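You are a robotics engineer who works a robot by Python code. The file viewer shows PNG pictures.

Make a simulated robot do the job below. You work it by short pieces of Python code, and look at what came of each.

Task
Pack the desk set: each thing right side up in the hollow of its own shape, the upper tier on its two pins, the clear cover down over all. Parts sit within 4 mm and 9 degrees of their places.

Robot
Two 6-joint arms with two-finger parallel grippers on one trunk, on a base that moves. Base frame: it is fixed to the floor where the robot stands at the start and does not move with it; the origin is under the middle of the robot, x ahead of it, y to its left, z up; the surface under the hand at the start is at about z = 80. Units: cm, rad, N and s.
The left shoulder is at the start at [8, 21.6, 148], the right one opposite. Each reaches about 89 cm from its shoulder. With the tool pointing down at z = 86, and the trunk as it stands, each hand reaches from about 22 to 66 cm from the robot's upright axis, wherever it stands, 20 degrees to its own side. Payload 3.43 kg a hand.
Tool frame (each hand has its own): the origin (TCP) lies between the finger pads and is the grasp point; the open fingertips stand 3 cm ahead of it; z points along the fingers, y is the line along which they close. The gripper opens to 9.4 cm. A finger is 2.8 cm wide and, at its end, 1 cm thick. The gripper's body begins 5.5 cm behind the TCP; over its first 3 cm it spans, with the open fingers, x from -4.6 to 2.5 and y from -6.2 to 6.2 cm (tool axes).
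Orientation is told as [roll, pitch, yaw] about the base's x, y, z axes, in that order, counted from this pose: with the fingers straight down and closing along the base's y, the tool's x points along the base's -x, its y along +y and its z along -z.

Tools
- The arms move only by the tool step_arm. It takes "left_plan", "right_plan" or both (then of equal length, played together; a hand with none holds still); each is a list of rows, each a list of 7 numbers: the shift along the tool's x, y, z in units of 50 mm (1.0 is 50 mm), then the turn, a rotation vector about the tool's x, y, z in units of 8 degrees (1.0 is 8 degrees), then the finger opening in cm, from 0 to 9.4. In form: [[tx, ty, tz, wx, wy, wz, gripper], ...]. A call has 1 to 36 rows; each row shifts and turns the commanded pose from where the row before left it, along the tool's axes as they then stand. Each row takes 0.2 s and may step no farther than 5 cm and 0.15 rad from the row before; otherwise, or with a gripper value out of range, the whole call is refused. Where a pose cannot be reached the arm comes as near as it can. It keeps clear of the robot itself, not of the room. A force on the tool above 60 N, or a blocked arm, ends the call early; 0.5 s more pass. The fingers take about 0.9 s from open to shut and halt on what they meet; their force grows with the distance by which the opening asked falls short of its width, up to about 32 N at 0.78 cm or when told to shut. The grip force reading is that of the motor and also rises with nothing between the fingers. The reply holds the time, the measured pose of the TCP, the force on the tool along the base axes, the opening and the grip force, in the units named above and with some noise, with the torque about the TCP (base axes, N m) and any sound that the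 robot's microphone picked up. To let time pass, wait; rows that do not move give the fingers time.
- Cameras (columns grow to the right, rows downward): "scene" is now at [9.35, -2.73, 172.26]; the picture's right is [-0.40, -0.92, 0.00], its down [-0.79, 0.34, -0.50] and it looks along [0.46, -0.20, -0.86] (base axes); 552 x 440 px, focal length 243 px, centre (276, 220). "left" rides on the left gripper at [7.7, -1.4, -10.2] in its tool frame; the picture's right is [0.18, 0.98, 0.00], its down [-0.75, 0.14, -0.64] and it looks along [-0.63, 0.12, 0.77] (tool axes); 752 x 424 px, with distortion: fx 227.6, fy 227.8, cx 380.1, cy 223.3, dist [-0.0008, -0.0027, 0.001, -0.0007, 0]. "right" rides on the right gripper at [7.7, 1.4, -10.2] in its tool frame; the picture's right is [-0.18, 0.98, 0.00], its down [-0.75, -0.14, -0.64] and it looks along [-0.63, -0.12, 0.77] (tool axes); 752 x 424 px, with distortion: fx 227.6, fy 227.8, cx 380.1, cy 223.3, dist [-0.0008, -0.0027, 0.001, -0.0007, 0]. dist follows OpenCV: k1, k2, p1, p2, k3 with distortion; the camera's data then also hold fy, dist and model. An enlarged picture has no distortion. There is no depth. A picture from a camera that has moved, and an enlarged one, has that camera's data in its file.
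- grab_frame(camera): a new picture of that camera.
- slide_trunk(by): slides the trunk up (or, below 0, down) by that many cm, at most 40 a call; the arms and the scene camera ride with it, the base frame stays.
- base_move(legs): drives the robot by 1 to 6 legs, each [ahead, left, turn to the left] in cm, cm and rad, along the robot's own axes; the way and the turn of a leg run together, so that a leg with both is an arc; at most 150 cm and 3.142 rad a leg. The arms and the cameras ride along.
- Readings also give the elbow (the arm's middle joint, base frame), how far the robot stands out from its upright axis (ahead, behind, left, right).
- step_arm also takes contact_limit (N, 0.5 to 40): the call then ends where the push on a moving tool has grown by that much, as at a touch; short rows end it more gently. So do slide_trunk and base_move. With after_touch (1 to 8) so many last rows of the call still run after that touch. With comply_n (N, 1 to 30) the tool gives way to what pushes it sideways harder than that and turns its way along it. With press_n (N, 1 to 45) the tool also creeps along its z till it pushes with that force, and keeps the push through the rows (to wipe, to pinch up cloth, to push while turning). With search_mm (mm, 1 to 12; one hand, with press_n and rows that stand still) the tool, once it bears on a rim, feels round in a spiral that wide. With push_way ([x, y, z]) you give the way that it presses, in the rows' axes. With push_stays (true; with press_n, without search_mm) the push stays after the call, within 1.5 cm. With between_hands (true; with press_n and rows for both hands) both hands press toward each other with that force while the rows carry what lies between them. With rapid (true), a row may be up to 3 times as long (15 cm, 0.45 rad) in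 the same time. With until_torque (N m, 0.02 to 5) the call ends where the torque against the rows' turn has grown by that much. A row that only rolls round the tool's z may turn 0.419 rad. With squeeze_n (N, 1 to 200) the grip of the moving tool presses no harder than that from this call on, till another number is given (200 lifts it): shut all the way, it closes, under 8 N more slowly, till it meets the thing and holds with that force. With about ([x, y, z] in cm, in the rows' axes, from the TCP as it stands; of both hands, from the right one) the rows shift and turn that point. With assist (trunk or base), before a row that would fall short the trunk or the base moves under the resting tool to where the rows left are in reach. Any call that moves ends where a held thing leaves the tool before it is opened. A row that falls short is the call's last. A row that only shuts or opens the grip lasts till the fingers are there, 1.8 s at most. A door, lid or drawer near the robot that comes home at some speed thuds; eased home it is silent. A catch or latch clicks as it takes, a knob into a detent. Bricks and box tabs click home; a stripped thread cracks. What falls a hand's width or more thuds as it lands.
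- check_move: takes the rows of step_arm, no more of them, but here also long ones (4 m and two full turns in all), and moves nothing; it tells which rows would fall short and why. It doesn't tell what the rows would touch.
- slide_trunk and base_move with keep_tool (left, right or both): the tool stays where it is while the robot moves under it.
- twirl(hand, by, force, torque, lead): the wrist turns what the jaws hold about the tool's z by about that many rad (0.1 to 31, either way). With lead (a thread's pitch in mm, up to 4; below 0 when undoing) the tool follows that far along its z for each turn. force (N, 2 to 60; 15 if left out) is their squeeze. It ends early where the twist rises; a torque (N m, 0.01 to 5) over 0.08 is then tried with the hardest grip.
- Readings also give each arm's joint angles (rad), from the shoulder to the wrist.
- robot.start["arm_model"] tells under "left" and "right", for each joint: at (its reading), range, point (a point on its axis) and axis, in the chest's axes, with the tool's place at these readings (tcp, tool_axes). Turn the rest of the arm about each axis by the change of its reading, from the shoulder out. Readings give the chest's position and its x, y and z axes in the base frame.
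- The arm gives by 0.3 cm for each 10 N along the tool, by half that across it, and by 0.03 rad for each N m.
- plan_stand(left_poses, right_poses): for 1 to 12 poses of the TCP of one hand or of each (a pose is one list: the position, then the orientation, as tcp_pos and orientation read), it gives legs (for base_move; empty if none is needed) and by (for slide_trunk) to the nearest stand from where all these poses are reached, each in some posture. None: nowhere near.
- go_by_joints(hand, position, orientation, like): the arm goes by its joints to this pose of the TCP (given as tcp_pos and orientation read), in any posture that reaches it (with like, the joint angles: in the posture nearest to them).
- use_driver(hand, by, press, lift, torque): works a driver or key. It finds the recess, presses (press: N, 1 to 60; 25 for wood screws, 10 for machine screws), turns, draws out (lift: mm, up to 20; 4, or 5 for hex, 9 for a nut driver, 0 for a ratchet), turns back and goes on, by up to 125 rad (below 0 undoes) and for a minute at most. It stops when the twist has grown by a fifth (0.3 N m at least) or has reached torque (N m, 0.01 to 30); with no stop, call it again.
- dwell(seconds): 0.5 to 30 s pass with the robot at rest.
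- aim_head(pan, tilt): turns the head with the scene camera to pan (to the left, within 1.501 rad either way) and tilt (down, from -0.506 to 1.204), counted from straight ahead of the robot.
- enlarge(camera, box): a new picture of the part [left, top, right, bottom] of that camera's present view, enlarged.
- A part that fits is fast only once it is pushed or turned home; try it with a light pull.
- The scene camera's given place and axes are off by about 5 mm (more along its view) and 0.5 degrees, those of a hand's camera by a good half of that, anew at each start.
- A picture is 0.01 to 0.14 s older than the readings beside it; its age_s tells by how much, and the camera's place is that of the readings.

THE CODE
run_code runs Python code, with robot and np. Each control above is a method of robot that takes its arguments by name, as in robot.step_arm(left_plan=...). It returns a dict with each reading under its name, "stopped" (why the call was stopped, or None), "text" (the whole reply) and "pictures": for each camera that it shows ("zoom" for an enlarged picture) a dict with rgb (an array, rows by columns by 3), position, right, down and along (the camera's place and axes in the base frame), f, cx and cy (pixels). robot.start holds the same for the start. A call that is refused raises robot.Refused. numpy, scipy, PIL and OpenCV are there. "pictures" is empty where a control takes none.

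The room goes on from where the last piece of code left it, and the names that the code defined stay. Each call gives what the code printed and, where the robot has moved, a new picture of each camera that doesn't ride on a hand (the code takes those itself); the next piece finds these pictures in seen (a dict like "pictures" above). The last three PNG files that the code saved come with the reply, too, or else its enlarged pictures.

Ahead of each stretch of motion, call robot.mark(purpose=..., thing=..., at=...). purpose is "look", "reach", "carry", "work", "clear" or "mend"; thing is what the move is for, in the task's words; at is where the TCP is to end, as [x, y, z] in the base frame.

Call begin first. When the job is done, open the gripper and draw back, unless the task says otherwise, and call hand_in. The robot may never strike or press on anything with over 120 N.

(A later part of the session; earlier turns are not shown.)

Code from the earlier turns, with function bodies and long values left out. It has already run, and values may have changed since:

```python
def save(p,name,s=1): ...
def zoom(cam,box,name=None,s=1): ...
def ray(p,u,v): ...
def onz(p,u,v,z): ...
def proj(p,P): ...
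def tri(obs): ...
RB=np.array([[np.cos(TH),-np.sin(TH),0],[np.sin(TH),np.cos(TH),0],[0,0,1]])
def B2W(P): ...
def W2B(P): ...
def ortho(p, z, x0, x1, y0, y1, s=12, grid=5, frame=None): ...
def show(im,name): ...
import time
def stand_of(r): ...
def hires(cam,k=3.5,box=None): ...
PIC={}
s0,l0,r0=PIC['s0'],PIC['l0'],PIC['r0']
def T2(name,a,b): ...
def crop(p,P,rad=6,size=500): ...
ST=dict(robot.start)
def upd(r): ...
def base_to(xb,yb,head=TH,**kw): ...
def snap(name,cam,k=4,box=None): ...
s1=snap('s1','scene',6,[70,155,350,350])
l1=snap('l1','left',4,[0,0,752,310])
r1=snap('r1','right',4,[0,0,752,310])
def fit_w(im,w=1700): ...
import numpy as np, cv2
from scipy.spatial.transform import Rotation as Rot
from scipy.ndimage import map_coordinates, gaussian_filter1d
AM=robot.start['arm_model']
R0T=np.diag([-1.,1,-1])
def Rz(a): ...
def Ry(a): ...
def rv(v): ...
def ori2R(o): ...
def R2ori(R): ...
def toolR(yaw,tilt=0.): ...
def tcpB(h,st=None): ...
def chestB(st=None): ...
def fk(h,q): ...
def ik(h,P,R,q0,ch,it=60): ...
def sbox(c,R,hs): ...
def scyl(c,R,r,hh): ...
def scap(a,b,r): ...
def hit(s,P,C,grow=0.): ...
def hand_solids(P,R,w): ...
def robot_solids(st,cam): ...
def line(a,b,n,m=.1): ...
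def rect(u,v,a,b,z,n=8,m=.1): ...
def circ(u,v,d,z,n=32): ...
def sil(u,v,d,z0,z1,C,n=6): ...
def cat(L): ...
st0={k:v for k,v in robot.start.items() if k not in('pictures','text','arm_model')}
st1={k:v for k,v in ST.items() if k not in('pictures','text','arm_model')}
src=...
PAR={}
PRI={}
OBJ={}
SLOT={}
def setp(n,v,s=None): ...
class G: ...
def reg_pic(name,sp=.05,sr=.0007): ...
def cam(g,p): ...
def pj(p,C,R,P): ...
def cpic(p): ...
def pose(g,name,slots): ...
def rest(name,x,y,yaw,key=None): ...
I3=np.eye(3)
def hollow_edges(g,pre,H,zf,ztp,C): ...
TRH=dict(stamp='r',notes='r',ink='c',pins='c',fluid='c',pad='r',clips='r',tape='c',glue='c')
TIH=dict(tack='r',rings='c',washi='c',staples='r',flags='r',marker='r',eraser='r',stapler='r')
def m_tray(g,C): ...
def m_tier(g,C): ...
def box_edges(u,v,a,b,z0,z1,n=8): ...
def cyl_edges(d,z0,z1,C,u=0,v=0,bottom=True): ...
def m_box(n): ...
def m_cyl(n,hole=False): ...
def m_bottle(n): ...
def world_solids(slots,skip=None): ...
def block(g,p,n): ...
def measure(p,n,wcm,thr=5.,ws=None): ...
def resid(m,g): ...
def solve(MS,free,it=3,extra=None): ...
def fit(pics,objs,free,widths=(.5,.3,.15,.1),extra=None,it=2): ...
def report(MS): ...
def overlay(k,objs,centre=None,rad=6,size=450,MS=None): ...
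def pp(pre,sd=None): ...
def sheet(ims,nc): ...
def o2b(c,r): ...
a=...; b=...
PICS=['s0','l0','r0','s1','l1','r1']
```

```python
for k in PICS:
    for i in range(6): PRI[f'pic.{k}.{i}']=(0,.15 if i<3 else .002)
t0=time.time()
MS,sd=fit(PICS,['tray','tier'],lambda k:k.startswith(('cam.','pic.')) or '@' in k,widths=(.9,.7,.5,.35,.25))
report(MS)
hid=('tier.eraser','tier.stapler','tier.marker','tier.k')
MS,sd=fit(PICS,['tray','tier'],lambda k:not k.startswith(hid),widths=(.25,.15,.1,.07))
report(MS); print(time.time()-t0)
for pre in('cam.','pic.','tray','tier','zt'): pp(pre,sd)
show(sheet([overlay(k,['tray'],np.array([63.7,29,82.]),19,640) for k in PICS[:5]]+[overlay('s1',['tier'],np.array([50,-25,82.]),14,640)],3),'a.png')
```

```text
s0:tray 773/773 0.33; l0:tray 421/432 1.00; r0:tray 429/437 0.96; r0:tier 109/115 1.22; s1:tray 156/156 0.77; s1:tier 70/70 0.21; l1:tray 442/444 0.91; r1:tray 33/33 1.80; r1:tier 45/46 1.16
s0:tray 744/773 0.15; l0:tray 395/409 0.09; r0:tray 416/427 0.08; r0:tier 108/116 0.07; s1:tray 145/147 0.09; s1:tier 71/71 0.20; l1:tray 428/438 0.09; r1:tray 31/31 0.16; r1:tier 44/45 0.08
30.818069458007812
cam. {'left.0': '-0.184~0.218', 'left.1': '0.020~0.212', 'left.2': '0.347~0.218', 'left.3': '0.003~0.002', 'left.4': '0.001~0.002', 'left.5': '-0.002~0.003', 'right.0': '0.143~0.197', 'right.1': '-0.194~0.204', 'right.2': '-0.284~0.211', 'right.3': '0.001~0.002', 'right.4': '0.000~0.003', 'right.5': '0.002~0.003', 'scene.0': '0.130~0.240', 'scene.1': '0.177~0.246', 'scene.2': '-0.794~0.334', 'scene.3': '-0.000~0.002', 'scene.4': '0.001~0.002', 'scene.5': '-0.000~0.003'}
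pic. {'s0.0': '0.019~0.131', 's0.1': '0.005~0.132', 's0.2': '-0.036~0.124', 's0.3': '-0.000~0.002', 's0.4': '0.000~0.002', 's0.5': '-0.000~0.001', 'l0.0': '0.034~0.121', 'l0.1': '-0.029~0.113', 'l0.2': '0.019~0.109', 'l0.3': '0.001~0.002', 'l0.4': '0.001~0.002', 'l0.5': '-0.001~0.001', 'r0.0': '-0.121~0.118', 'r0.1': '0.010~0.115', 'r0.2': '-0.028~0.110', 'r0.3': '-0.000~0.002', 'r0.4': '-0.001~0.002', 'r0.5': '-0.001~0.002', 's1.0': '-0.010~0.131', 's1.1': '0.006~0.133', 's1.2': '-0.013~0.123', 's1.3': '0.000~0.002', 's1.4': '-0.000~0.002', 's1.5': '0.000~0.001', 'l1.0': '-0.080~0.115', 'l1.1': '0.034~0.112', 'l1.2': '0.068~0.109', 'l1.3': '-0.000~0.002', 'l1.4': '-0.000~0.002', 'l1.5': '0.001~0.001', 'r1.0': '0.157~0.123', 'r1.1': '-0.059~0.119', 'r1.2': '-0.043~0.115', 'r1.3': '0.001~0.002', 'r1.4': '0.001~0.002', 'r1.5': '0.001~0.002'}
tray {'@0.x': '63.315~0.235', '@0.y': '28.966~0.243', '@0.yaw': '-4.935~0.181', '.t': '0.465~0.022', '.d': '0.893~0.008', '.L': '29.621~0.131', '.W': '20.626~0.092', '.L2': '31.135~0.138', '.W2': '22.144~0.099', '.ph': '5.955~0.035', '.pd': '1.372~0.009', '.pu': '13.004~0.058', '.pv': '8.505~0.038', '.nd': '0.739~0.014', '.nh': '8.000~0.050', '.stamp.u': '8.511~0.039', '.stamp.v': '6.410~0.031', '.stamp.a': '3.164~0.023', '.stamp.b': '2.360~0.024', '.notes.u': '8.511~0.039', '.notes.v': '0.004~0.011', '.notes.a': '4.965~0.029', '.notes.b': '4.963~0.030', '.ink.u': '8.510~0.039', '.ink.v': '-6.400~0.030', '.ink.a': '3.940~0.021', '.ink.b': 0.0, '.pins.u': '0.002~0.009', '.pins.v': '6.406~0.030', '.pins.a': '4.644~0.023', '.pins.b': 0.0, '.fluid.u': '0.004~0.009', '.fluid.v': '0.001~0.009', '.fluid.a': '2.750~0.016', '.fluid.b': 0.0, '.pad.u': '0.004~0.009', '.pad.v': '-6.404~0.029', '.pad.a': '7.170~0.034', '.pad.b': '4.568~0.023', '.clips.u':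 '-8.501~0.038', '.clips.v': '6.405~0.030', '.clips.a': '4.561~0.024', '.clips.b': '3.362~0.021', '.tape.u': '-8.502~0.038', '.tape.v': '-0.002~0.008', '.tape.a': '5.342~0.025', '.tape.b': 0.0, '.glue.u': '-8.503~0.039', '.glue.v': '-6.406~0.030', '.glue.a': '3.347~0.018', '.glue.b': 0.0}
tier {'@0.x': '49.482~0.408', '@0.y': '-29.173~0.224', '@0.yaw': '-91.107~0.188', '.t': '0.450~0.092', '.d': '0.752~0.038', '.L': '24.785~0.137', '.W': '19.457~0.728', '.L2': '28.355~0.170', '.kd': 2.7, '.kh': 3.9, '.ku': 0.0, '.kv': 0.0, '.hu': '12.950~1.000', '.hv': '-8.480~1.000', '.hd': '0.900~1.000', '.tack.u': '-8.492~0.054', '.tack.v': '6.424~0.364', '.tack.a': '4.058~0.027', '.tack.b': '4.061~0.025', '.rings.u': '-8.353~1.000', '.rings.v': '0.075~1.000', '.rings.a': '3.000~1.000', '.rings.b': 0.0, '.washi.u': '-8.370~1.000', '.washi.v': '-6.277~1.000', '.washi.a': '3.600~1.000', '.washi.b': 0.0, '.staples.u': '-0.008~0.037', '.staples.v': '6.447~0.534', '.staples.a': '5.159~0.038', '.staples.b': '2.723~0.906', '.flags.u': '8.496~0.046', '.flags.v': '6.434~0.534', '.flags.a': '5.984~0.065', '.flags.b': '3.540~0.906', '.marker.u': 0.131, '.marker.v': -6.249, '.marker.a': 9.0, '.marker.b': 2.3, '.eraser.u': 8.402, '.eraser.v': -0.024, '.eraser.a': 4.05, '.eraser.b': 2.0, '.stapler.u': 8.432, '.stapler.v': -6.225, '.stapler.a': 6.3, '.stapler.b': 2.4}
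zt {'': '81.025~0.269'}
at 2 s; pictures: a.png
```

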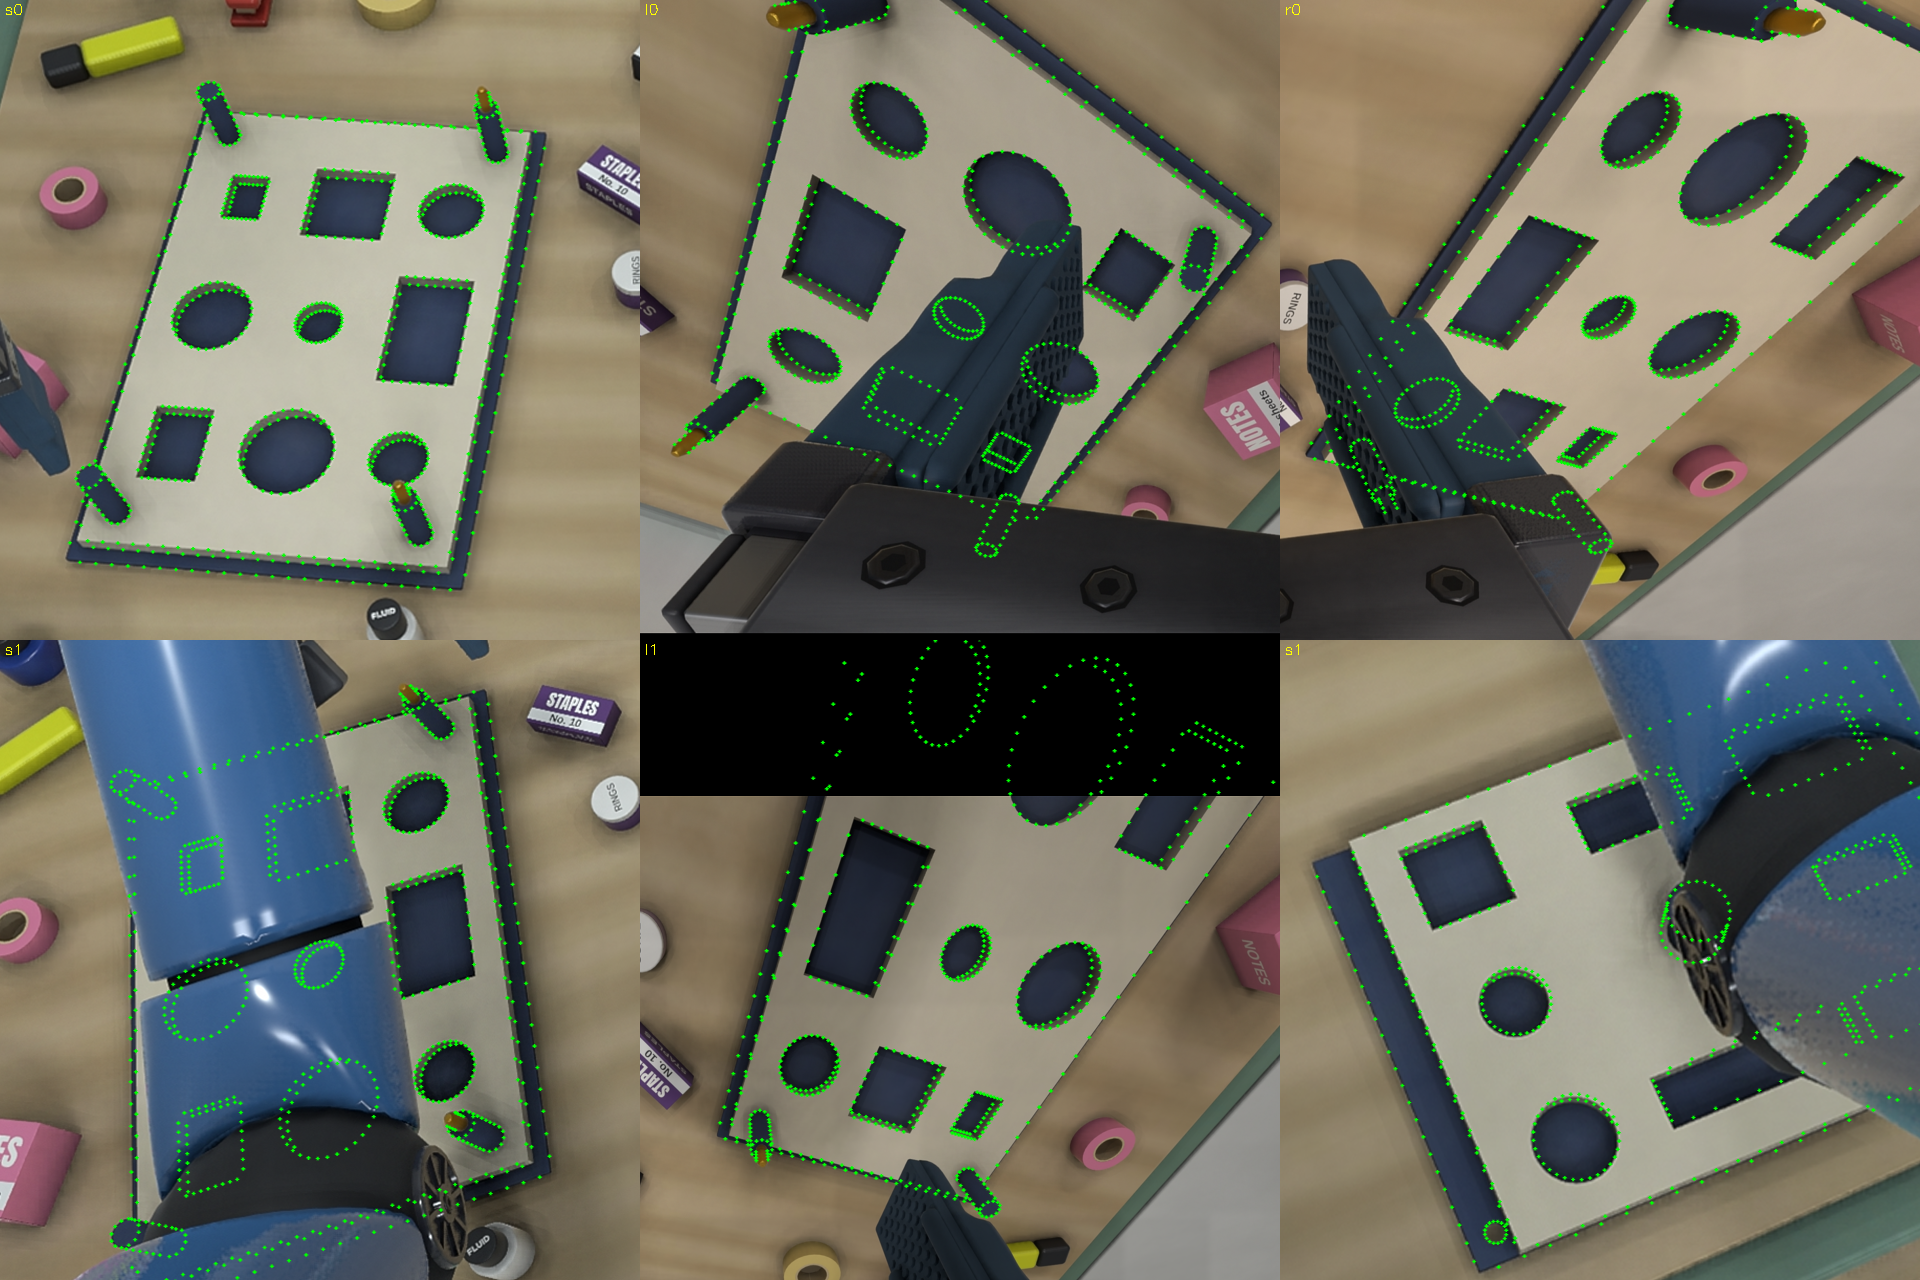

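```python
def robot_solids(st,cam):
    S=[]; cp,cR=chestB(st)
    for h in('left','right'):
        P,R=tcpB(h,st); S+=hand_solids(P,R,st[h+'_width'])
        pts=fk(h,st[h+'_joint angles'])[2]@cR.T+cp
        if cam!=h:
            a,b=pts[1],pts[3]; d=(b-a)/np.linalg.norm(b-a)
            S+=[scap(a,b-d*1.5,5.8),scap(pts[3]+(pts[5]-pts[3])*.05,pts[5],5.2),scap(pts[5],P-R[:,2]*12,4.8),sbox(P+R@[7,0,-11],R,[3,3.5,3])]
    if cam=='scene': S.append(sbox(cp+cR@[0,0,0],cR,[12.,24,8]))
    return S
for k in PIC: PIC[k]['rob']=robot_solids(PIC[k]['st'],PIC[k]['cam'])
for pre,H in(('tray',TRH),('tier',TIH)):
    for h in H:
        setp(f'{pre}.{h}.u',8.5*round(PAR[f'{pre}.{h}.u']/8.5),.01 if pre=='tray' else .03); setp(f'{pre}.{h}.v',6.4*round(PAR[f'{pre}.{h}.v']/6.4),.01 if pre=='tray' else .03)
setp('tray.pu',13,.01);setp('tray.pv',8.5,.01);setp('tier.hu',13,.02);setp('tier.hv',-8.5,.02)
MS,sd=fit(PICS,['tray','tier'],lambda k:not k.startswith(('tier.stapler','tier.k')),widths=(.25,.15,.1,.07))
report(MS); pp('tier',sd); pp('zt',sd)
def topc(k,uv,z): return W2B(onz(cpic(PIC[k]),uv[0],uv[1],z))
def top2(obs):
    X,e=tri([(cpic(PIC[k]),*uv) for k,uv in obs]); return W2B(X),e
sl,sr=3008/1700,1/.66
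def initbox(n,k,cs,h):
    Q=np.array([topc(k,c,PAR['zt']+h) for c in cs]); c=Q.mean(0); e1=(Q[1]-Q[0]+Q[2]-Q[3])/2; e2=(Q[3]-Q[0]+Q[2]-Q[1])/2
    OBJ[n]=m_box(n); setp(n+'.a',np.linalg.norm(e1));setp(n+'.b',np.linalg.norm(e2));setp(n+'.h',h); rest(n,c[0],c[1],np.degrees(np.arctan2(e1[1],e1[0]))); print(n,np.round(c,2),PAR[n+'.a'],PAR[n+'.b'],PAR[n+'@0.yaw'])
print('rings',top2([('s1',(759,632)),('l1',(741*sl,161*sl))]))
print('glue',top2([('s1',(697,314)),('l1',(696*sl,529*sl)),('r1',(1374*sl,487*sl))]))
print('pins',top2([('s1',(1072,520)),('r1',(1160*sl,120*sl))]))
print('washi',top2([('s1',(182,754)),('l1',(1266*sl,392*sl))]))
print('tape',top2([('s0',(451,186)),('l1',(937*sl,533*sl))]))
print('ink',top2([('s0',(247,141)),('s1',(170,470))]))
print('fluid',top2([('s0',(444,701)),('l0',(725/.8,26/.8))]))
print('tack',top2([('s1',(940,518)),('r1',(1331*sl,83*sl))]),top2([('s1',(940,518)),('l1',(491*sl,171*sl))]))
print('notes',top2([('s1',(129,934)),('l1',(1541*sl,173*sl))]),top2([('s1',(91,1023)),('l1',(1605*sl,137*sl))]),top2([('s1',(196,937)),('l1',(1478*sl,226*sl))]))
print('eraser',top2([('s0',(128,801)),('l0',(1370/.8,287/.8))]))
print('clips',top2([('s0',(93,725)),('l0',(1355/.8,437/.8))]))
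print('pad',top2([('s1',(709,381)),('r1',(1400*sl,421*sl))]))
print('staples',top2([('s1',(688,524)),('l1',(777*sl,348*sl))]))
print('flags',top2([('s0',(1227,393)),('r1',(758*sl,279*sl))]))
print('marker',top2([('s0',(197,238)),('s1',(146,603))]))
```

```text
s0:tray 742/773 0.15; s0:tier 84/86 0.13; l0:tray 395/409 0.08; r0:tray 413/424 0.07; r0:tier 106/116 0.13; s1:tray 234/236 0.10; s1:tier 276/281 0.17; l1:tray 429/437 0.10; r1:tray 31/31 0.14; r1:tier 42/45 0.07
tier {'@0.x': '49.490~0.194', '@0.y': '-29.185~0.184', '@0.yaw': '-91.109~0.184', '.t': '0.395~0.057', '.d': '0.777~0.026', '.L': '24.791~0.032', '.W': '19.474~0.029', '.L2': '28.394~0.044', '.kd': 2.7, '.kh': 3.9, '.ku': 0.0, '.kv': 0.0, '.hu': '13.004~0.017', '.hv': '-8.504~0.017', '.hd': '0.844~0.041', '.tack.u': '-8.498~0.015', '.tack.v': '6.424~0.014', '.tack.a': '4.059~0.019', '.tack.b': '4.063~0.017', '.rings.u': '-8.497~0.019', '.rings.v': '0.023~0.018', '.rings.a': '3.017~0.028', '.rings.b': 0.0, '.washi.u': '-8.493~0.019', '.washi.v': '-6.372~0.017', '.washi.a': '3.618~0.027', '.washi.b': 0.0, '.staples.u': '-0.002~0.016', '.staples.v': '6.416~0.022', '.staples.a': '5.158~0.024', '.staples.b': '2.783~0.050', '.flags.u': '8.498~0.017', '.flags.v': '6.400~0.030', '.flags.a': '5.968~0.032', '.flags.b': '3.624~0.070', '.marker.u': '-0.000~0.030', '.marker.v': '-6.381~0.023', '.marker.a': '8.935~0.088', '.marker.b': '2.355~0.070', '.eraser.u': '8.500~0.030', '.eraser.v': '0.000~0.030', '.eraser.a': '4.050~1.000', '.eraser.b': '2.000~1.000', '.stapler.u': 8.5, '.stapler.v': -6.4, '.stapler.a': 6.3, '.stapler.b': 2.4}
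zt {'': '81.043~0.209'}
rings (array([66.23831114, 10.26161673, 83.0670625 ]), [0.04, 0.04])
glue (array([90.89176627,  8.22516732, 84.66696054]), [0.06, 0.08, 0.02])
pins (array([ 65.31265258, -11.05807999,  83.94045857]), [0.01, 0.01])
washi (array([72.65434927, 45.38656769, 82.72724916]), [0.01, 0.01])
tape (array([88.61262258, 27.10187273, 83.51179484]), [0.02, 0.02])
ink (array([92.33165155, 43.72417949, 84.84439802]), [0.05, 0.05])
fluid (array([43.61338448, 22.22730931, 86.00129676]), [0.01, 0.01])
tack (array([66.36899606, -3.72150927, 85.84853903]), [1.57, 1.57]) (array([69.53555417, -2.8429825 , 82.3010968 ]), [0.24, 0.24])
notes (array([59.69944465, 45.12963473, 88.27496948]), [0.48, 0.48]) (array([57.39633624, 49.75238389, 84.91348721]), [0.02, 0.02]) (array([60.69884219, 44.63049309, 86.04347445]), [1.45, 1.45])
eraser (array([38.51855402, 42.55698591, 82.1649729 ]), [0.0, 0.0])
clips (array([42.88107394, 45.08593105, 84.07476297]), [0.08, 0.08])
pad (array([86.15778948,  8.95363002, 83.23763299]), [0.06, 0.06])
staples (array([75.86015668, 12.88871301, 82.74101679]), [0.01, 0.01])
flags (array([ 69.30963844, -32.64479274,  81.87900314]), [0.02, 0.02])
marker (array([84.54059426, 47.17814927, 82.19677871]), [0.07, 0.07])
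at 2 s; pictures: none, as the robot has not moved
```

```python
S=lambda L,s:[(a*s,b*s) for a,b in L]
initbox('tack','r1',S([(1225,190),(1242,97),(1331,83),(1300,180)],sl),1.6)
initbox('notes','s1',[(129,934),(196,937),(181,1031),(91,1023)],4.0)
initbox('eraser','l0',S([(1338,254),(1370,287),(1307,381),(1273,356)],1/.8),1.5)
initbox('clips','l0',S([(1407,393),(1470,476),(1410,516),(1355,437)],1/.8),2.6)
initbox('pad','s1',[(709,381),(800,390),(786,441),(691,431)],2.2)
initbox('staples','s1',[(688,524),(757,535),(745,569),(676,557)],1.7)
initbox('flags','r1',S([(649,208),(758,211),(759,279),(657,272)],sl),1.9)
for n,(x,y,a,h) in dict(rings=(66.24,10.26,2.8,2.0),glue=(90.9,8.22,3.1,3.6),pins=(65.31,-11.06,4.4,2.9),washi=(72.65,45.39,3.4,1.7),tape=(88.6,27.1,5.1,2.45)).items():
    OBJ[n]=m_cyl(n,n in('washi','tape')); setp(n+'.a',a);setp(n+'.h',h); rest(n,x,y,0)
setp('washi.i',1.5);setp('tape.i',2.4)
for n,(x,y,a,h1,h,cd) in dict(ink=(91.4,43.3,3.7,3.3,4.8,2.2),fluid=(43.6,22.25,2.55,3.3,4.95,1.8)).items():
    OBJ[n]=m_bottle(n); rest(n,x,y,0)
    for k,v in dict(a=a,h1=h1,h=h,cd=cd).items(): setp(n+'.'+k,v)
for k in PICS: PIC[k]['slots']=dict(SLOT)
def best_views(n,pics,nmax=4):
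    out=[]
    for k in pics:
        p=PIC[k]
        if p['slots'].get(n) is None: continue
        m=measure(p,n,.3)
        if m and m['nvis']>14: out.append((m['nvis']*(1.3 if k[0]!='s' else 1),k))
    return [k for _,k in sorted(out)[::-1][:nmax]]
def look(ns,pics,size=240,nv=4,nc=8,rad=4.5):
    ims=[]
    for n in ns:
        vs=best_views(n,pics,nv)
        for k in vs:
            P,R=pose(G(),n,PIC[k]['slots']); ims.append(overlay(k,[n],P+R[:,2]*PAR.get(n+'.h',2)/2,max(rad,PAR.get(n+'.a',3)*.65),size))
        ims+=[np.zeros((size,size,3),np.uint8)]*(nv-len(vs))
    return sheet(ims,nc)
TH1=['tack','notes','eraser','clips','pad','staples','flags','rings','glue','pins','washi','tape','ink','fluid']
MS,sd=fit(PICS,TH1,lambda k:k.split('.')[0].split('@')[0] in TH1 and not k.endswith('h1'),widths=(.3,.2,.12,.07))
report(MS)
for n in TH1: pp(n,sd)
show(look(TH1[:8],PICS),'a.png'); show(look(TH1[8:],PICS),'b.png')
```

```text
tack [67.39 -4.62 82.64] 4.0334292629218025 3.939365913332648 -178.6525526794062
notes [58.4  46.56 85.04] 4.5296470089497065 4.833450030808657 -116.79827486754347
eraser [40.46 41.66 82.54] 1.7091189672640794 4.054333978172287 87.71163156365778
clips [42.25 47.82 83.64] 4.595129501832584 2.7188328476025934 75.56512899560656
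pad [82.65  7.07 83.24] 6.720663996324672 4.100213731191599 -119.72069379929945
staples [73.48 11.49 82.74] 4.861577017113951 2.4778712394891693 -123.13336504542796
flags [ 66.69 -34.72  82.94] 5.884407029990611 3.417489609372635 76.96118821206875
s0:tack 29/29 0.25; s0:notes 15/16 0.26; s0:eraser 59/60 0.26; s0:clips 14/18 0.10; s0:pad 15/15 1.19; s0:staples 58/60 0.18; s0:flags 60/60 0.21; s0:rings 62/62 0.21; s0:washi 93/94 0.10; s0:tape 92/93 0.14; s0:ink 69/73 0.36; s0:fluid 71/74 0.20; l0:notes 59/60 0.18; l0:eraser 59/60 0.41; l0:clips 48/52 0.08; l0:pad 28/36 0.25; l0:staples 53/61 0.12; l0:rings 58/61 0.29; l0:fluid 44/44 0.31; r0:tack 53/53 0.19; r0:notes 54/60 0.33; r0:pad 38/48 0.14; r0:staples 55/60 0.20; r0:flags 60/60 0.14; r0:rings 34/37 0.29; r0:pins 56/60 0.39; r0:fluid 12/12 1.16; s1:tack 62/62 0.27; s1:notes 57/60 0.18; s1:pad 52/60 0.23; s1:staples 57/60 0.18; s1:rings 62/62 0.26; s1:glue 60/62 0.14; s1:pins 59/61 0.21; s1:washi 80/81 0.11; s1:ink 15/15 0.49; s1:fluid 26/27 0.36; l1:tack 60/60 0.33; l1:notes 51/60 0.31; l1:pad 18/22 0.07; l1:staples 58/60 0.18; l1:rings 58/59 0.22; l1:glue 55/55 0.15; l1:pins 36/36 0.50; l1:washi 92/93 0.14; l1:tape 89/92 0.09; r1:tack 60/60 0.26; r1:pad 51/60 0.22; r1:staples 48/60 0.20; r1:flags 60/60 0.16; r1:rings 44/45 0.41; r1:glue 54/54 0.26; r1:pins 59/60 0.35; r1:tape 65/80 1.07
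tack {'.a': '3.883~0.009', '.b': '3.882~0.010', '.h': '1.741~0.011', '@0.x': '67.342~0.005', '@0.y': '-4.680~0.005', '@0.yaw': '-181.374~0.148'}
notes {'.a': '4.801~0.015', '.b': '4.769~0.009', '.h': '3.942~0.010', '@0.x': '58.380~0.005', '@0.y': '46.535~0.010', '@0.yaw': '-118.524~0.147'}
eraser {'.a': '1.666~0.020', '.b': '3.998~0.018', '.h': '1.720~0.055', '@0.x': '40.473~0.011', '@0.y': '41.641~0.015', '@0.yaw': '89.547~0.414'}
clips {'.a': '4.393~0.028', '.b': '2.949~0.020', '.h': '2.719~0.053', '@0.x': '42.078~0.012', '@0.y': '47.778~0.021', '@0.yaw': '74.454~0.308'}
pad {'.a': '6.987~0.017', '.b': '4.035~0.015', '.h': '2.136~0.011', '@0.x': '82.779~0.009', '@0.y': '7.030~0.008', '@0.yaw': '-120.578~0.179'}
staples {'.a': '4.989~0.011', '.b': '2.391~0.010', '.h': '1.749~0.009', '@0.x': '73.483~0.005', '@0.y': '11.465~0.005', '@0.yaw': '-126.017~0.167'}
flags {'.a': '5.770~0.013', '.b': '3.384~0.013', '.h': '1.750~0.016', '@0.x': '66.676~0.007', '@0.y': '-34.819~0.010', '@0.yaw': '76.699~0.157'}
rings {'.a': '2.868~0.006', '.h': '2.116~0.007', '@0.x': '66.321~0.005', '@0.y': '10.272~0.005', '@0.yaw': '-0.007~10.000'}
glue {'.a': '3.164~0.013', '.h': '3.883~0.014', '@0.x': '91.078~0.012', '@0.y': '8.207~0.008', '@0.yaw': '-0.289~10.000'}
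pins {'.a': '4.459~0.007', '.h': '2.904~0.011', '@0.x': '65.465~0.005', '@0.y': '-11.055~0.005', '@0.yaw': '1.542~10.000'}
washi {'.a': '3.492~0.012', '.h': '1.781~0.018', '@0.x': '72.672~0.009', '@0.y': '45.357~0.013', '@0.yaw': '-0.124~10.000', '.i': '1.776~0.015'}
tape {'.a': '5.178~0.016', '.h': '1.902~0.019', '@0.x': '89.176~0.015', '@0.y': '27.292~0.011', '@0.yaw': '-0.106~10.000', '.i': '2.658~0.020'}
ink {'@0.x': '91.399~0.060', '@0.y': '43.191~0.035', '@0.yaw': '0.016~10.000', '.a': '3.653~0.056', '.h1': 3.3, '.h': '4.954~0.072', '.cd': '2.168~0.034'}
fluid {'@0.x': '43.611~0.007', '@0.y': '22.238~0.008', '@0.yaw': '0.035~10.000', '.a': '2.559~0.014', '.h1': 3.3, '.h': '4.893~0.028', '.cd': '1.761~0.016'}
at 2 s; pictures: a.png, b.png
```

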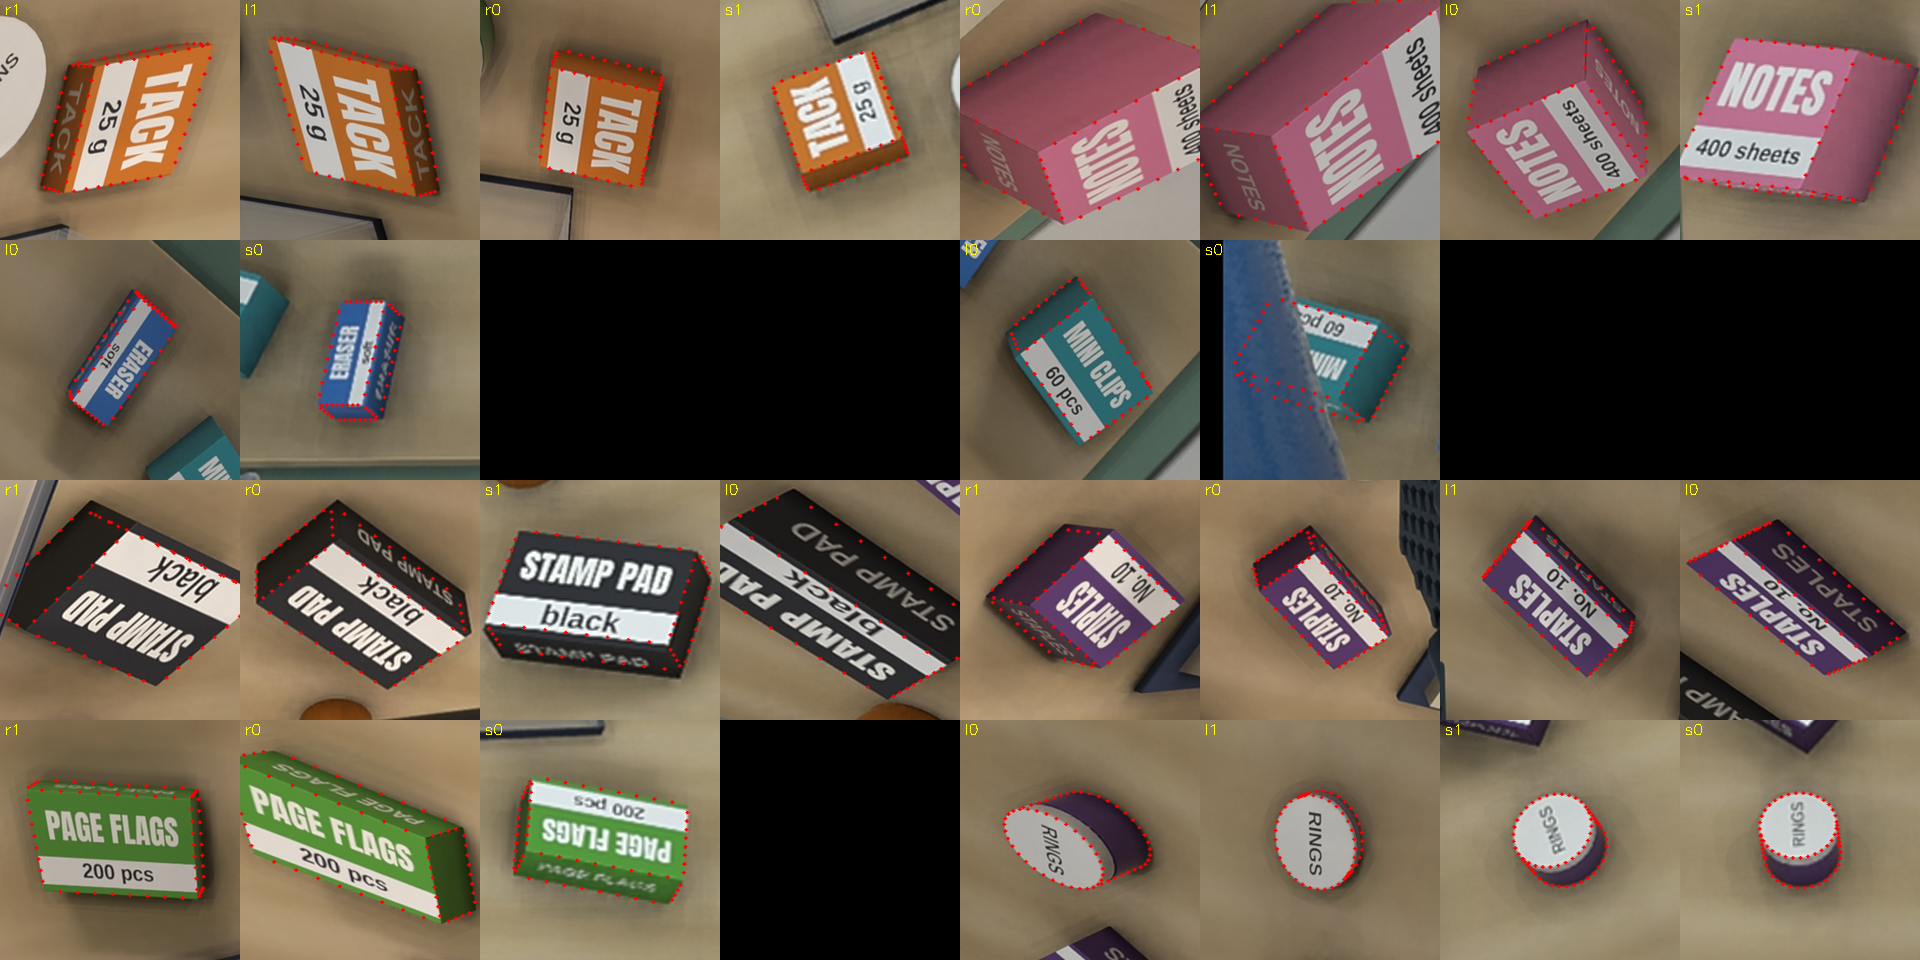

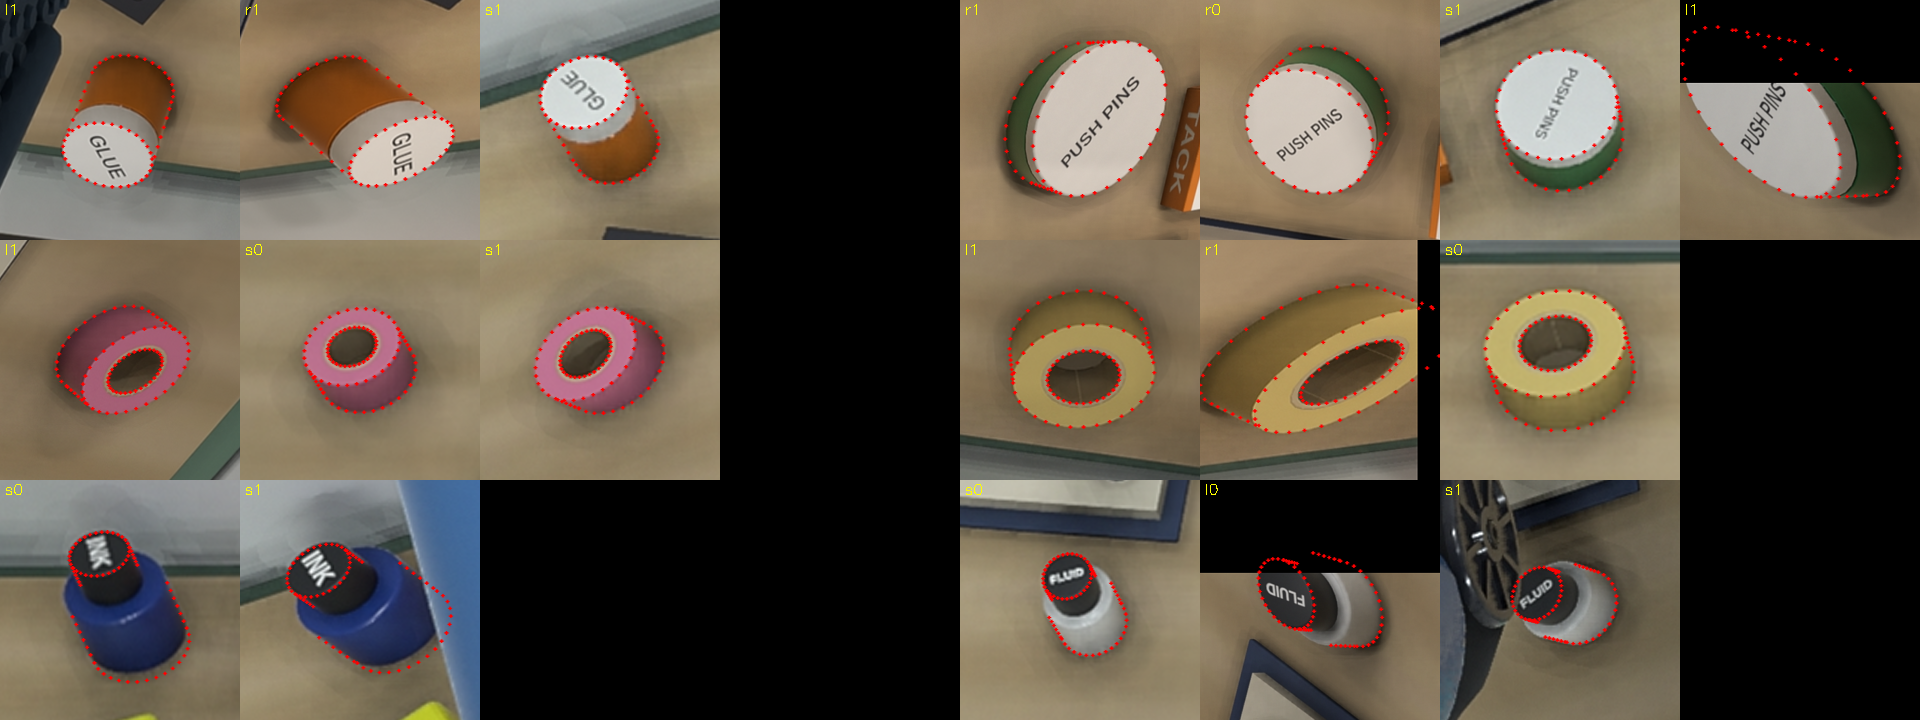

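```python
src=r'''
def rbox_edges(c,hs,r,C,n=8):
    c=np.array(c,float); hs=np.array(hs,float)-r; E=[];V=[]
    for ax in range(3):
        a,b=(ax+1)%3,(ax+2)%3
        for i in(-1,1):
            for j in(-1,1):
                o=c+I3[a]*i*hs[a]+I3[b]*j*hs[b]; P,T=line(o-I3[ax]*hs[ax],o+I3[ax]*hs[ax],n if hs[ax]>1 else 5,.06)
                w=C-P; m=np.cross(T,w); m/=np.linalg.norm(m,axis=1)[:,None]; m*=np.sign(m@(I3[a]*i+I3[b]*j)+1e-9)[:,None]
                E.append((P+m*r,T)); V.append((w[:,a]*i)*(w[:,b]*j)<0)
    return E,V,sbox(c,I3,hs+r*.62)
def m_marker(g,C):
    a,b,h,r,cl,e=[g('marker.'+k) for k in('a','b','h','r','cl','e')]
    E,V,S=rbox_edges([-a/2+cl/2,0,h/2],[cl/2,b/2,h/2],r,C); E2,V2,S2=rbox_edges([cl/2-.25,0,h/2],[(a-cl)/2+.25,b/2-e,h/2-e],r,C,12)
    P,T=cat(E+E2); V=np.concatenate(V+V2); V&=~((P[:,0]>-a/2+cl-.6)&(P[:,0]<-a/2+cl+.3))
    return P,T,V,[S,S2]
def m_stapler(g,C):
    a,b,t,h,r=[g('stapler.'+k) for k in('a','b','t','h','r')]
    E,V,S=rbox_edges([0,0,t/2],[a/2,b/2,t/2],g('stapler.r0'),C,12)
    ta,tb,tt,tu=[g('stapler.'+k) for k in('ta','tb','tt','tu')]; Q=Ry(np.radians(g('stapler.ang'))); c=np.array([tu,0,h-tt/2])
    E2,V2,S2=rbox_edges([0,0,0],[ta/2,tb/2,tt/2],r,(C-c)@Q,12); E2=[(e[0]@Q.T+c,e[1]@Q.T) for e in E2]
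    return (*cat(E+E2),np.concatenate(V+V2),[S,sbox(c,Q,S2[3]),sbox([0.2,0,h/2],I3,[a/2-.6,.7,h/2-.3])])
def m_stamp(g,C):
    a,b,h1,h,kd=[g('stamp.'+k) for k in('a','b','h1','h','kd')]
    E,S=box_edges(0,0,a,b,0,h1); E+=[sil(0,0,kd,h-1.1,h-.4,C,5)]
    P,T=cat(E); return P,T,np.ones(len(P),bool),[S,scyl([0,0,(h+h1)/2],I3,.55,(h-h1)/2),scyl([0,0,h-.75],I3,kd/2,.72)]
def m_cover(g,C):
    L,W,H,ha,hb,hh=[g('cover.'+k) for k in('a','b','h','ha','hb','hh')]
    E=[rect(0,0,L,W,H,20,.05),rect(0,0,L,W,0,20,.05)]; V=[]
    for e,top in zip(E,(1,0)):
        ee=e[0]; out=np.c_[np.where(abs(ee[:,0])>L/2-1e-6,np.sign(ee[:,0]),0),np.where(abs(ee[:,1])>W/2-1e-6,np.sign(ee[:,1]),0),np.zeros(80)]
        front=((C-ee)*out).sum(1); V.append(front<-1 if top else front>1)
    E2,V2,S2=rbox_edges([0,0,H+hh/2],[ha/2,hb/2,hh/2],g('cover.r'),C,12)
    return (*cat(E+E2),np.concatenate(V+V2),[sbox([0,0,H/2],I3,[L/2,W/2,H/2]),S2])
def sdist(s,P):
    k,c,R,hs=s; o=np.abs((P-c)@R)
    d=o-hs if k=='b' else np.c_[np.hypot(o[:,0],o[:,1])-hs[0],o[:,2]-hs[2]]
    return np.linalg.norm(np.maximum(d,0),axis=1)+np.minimum(d.max(1),0)
def boxpts(lo,hi,st=.7):
    ax=[np.linspace(l,h,max(2,int(np.ceil((h-l)/st))+1)) for l,h in zip(lo,hi)]
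    P=np.stack(np.meshgrid(*ax,indexing='ij'),-1).reshape(-1,3)
    return P[(np.isclose(P,lo)|np.isclose(P,hi)).any(1)]
FPROF=np.array([[3.0,.62,.85],[2.6,.75,1.05],[1.8,1.0,1.25],[1.0,1.3,1.5],[0.6,1.4,2.0],[-1.5,1.45,2.2],[-4,1.5,2.5],[-5.5,1.5,2.6]])
def finger_pts(w):
    P=[]
    for z in np.r_[np.arange(3,0,-.3),np.arange(0,-5.6,-.6)]:
        hx=np.interp(-z,-FPROF[:,0],FPROF[:,1]); th=np.interp(-z,-FPROF[:,0],FPROF[:,2])
        for s in(-1,1):
            for x in np.linspace(-hx,hx,5):
                for y in(0,th/2,th): P.append((x,s*(w/2+y),z))
    return np.array(P)
def body_pts(h):
    s=1.4 if h=='right' else -1.4
    t=np.linspace(0,2*np.pi,16,endpoint=False)
    return np.vstack([boxpts([-4.6,-6.2,-8.5],[2.5,6.2,-5.5],1.),boxpts([-4.6,-6.2,-12.5],[3.2,6.2,-8.5],1.2),boxpts([4,s-2.6,-13],[10.2,s+2.6,-8.2],1.)]+[np.c_[4.3*np.cos(t),4.3*np.sin(t),np.full(16,z)] for z in(-14,-16)]+[np.c_[5.2*np.cos(t),5.2*np.sin(t),np.full(16,z)] for z in(-18.5,-21)])
BODY={h:body_pts(h) for h in('left','right')}
'''
open('lib3.py','w').write(src); exec(src)
for n,(a,b,h) in dict(tack=(3.9,3.9,1.8),notes=(4.8,4.8,4.0),eraser=(4.0,1.85,1.8),clips=(4.4,3.2,2.8),pad=(7,4.4,2.2),staples=(5,2.6,1.8),flags=(5.8,3.4,1.8)).items():
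    d=b-min(PAR[n+'.a'],PAR[n+'.b']) 
    setp(n+'.a',a,.01);setp(n+'.b',b,.01 if n!='eraser' else .2);setp(n+'.h',h,.1)
PAR['eraser@0.yaw']-=90
setp('tray.t',.5,.01)
PAR['ink@0.x']=91.85;PAR['ink@0.y']=43.4;PAR['ink.h']=4.4;PAR['ink.a']=3.78;PAR['ink.h1']=3.0
OBJ['marker']=m_marker;OBJ['stapler']=m_stapler;OBJ['stamp']=m_stamp;OBJ['cover']=m_cover
c=topc('s0',(222,236),82.7); rest('marker',c[0],c[1],-69); print(c)
for k,v in dict(a=8.8,b=2.2,h=1.8,r=.4,cl=2.6,e=.05).items(): setp('marker.'+k,v,.1)
c=topc('s0',(334,221),81.); rest('stapler',c[0]+3.1,c[1],0); print(c)
for k,v in dict(a=6.2,b=2.3,t=.5,h=2.7,r=.3,r0=.15,ta=6.1,tb=2.2,tt=1.0,tu=0,ang=0).items(): setp('stapler.'+k,v,.3 if k!='ang' else 3)
rest('stamp',87.7,-40,38)
for k,v in dict(a=3.0,b=2.2,h1=2.0,h=4.8,kd=1.9).items(): setp('stamp.'+k,v,.01 if k in 'ab' else .3)
rest('cover',82.0,-20.3,-88)
for k,v in dict(a=30.2,b=21.2,h=10.6,ha=8,hb=1.8,hh=2.5,r=.25).items(): setp('cover.'+k,v,1 if k!='r' else .05)
for k in PICS: PIC[k]['slots']=dict(SLOT)
show(look(['marker','stapler','stamp','ink'],PICS,320,3,6),'a.png')
show(sheet([overlay(k,['cover'],np.array([82,-20,87.]),21,620) for k in('s0','s1','r0','r1','l1')],3),'b.png')
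ims=[]
for k,h in(('s1','left'),('s0','right'),('s0','left')):
    p=PIC[k]; P,R=tcpB(h,p['st']); q=crop(cpic(p),P-R[:,2]*6,13,640); im=q['rgb'].copy()
    for u in proj(q,B2W(np.vstack([finger_pts(9.4)[::2],BODY[h]])@R.T+P)): cv2.circle(im,(int(u[0]),int(u[1])),1,(255,0,0),-1)
    ims.append(im)
show(np.hstack(ims),'c.png')
```

```text
[84.25034585 44.90720388 82.7       ]
[87.16453947 36.93293374 81.        ]
at 2 s; pictures: a.png, b.png, c.png
```

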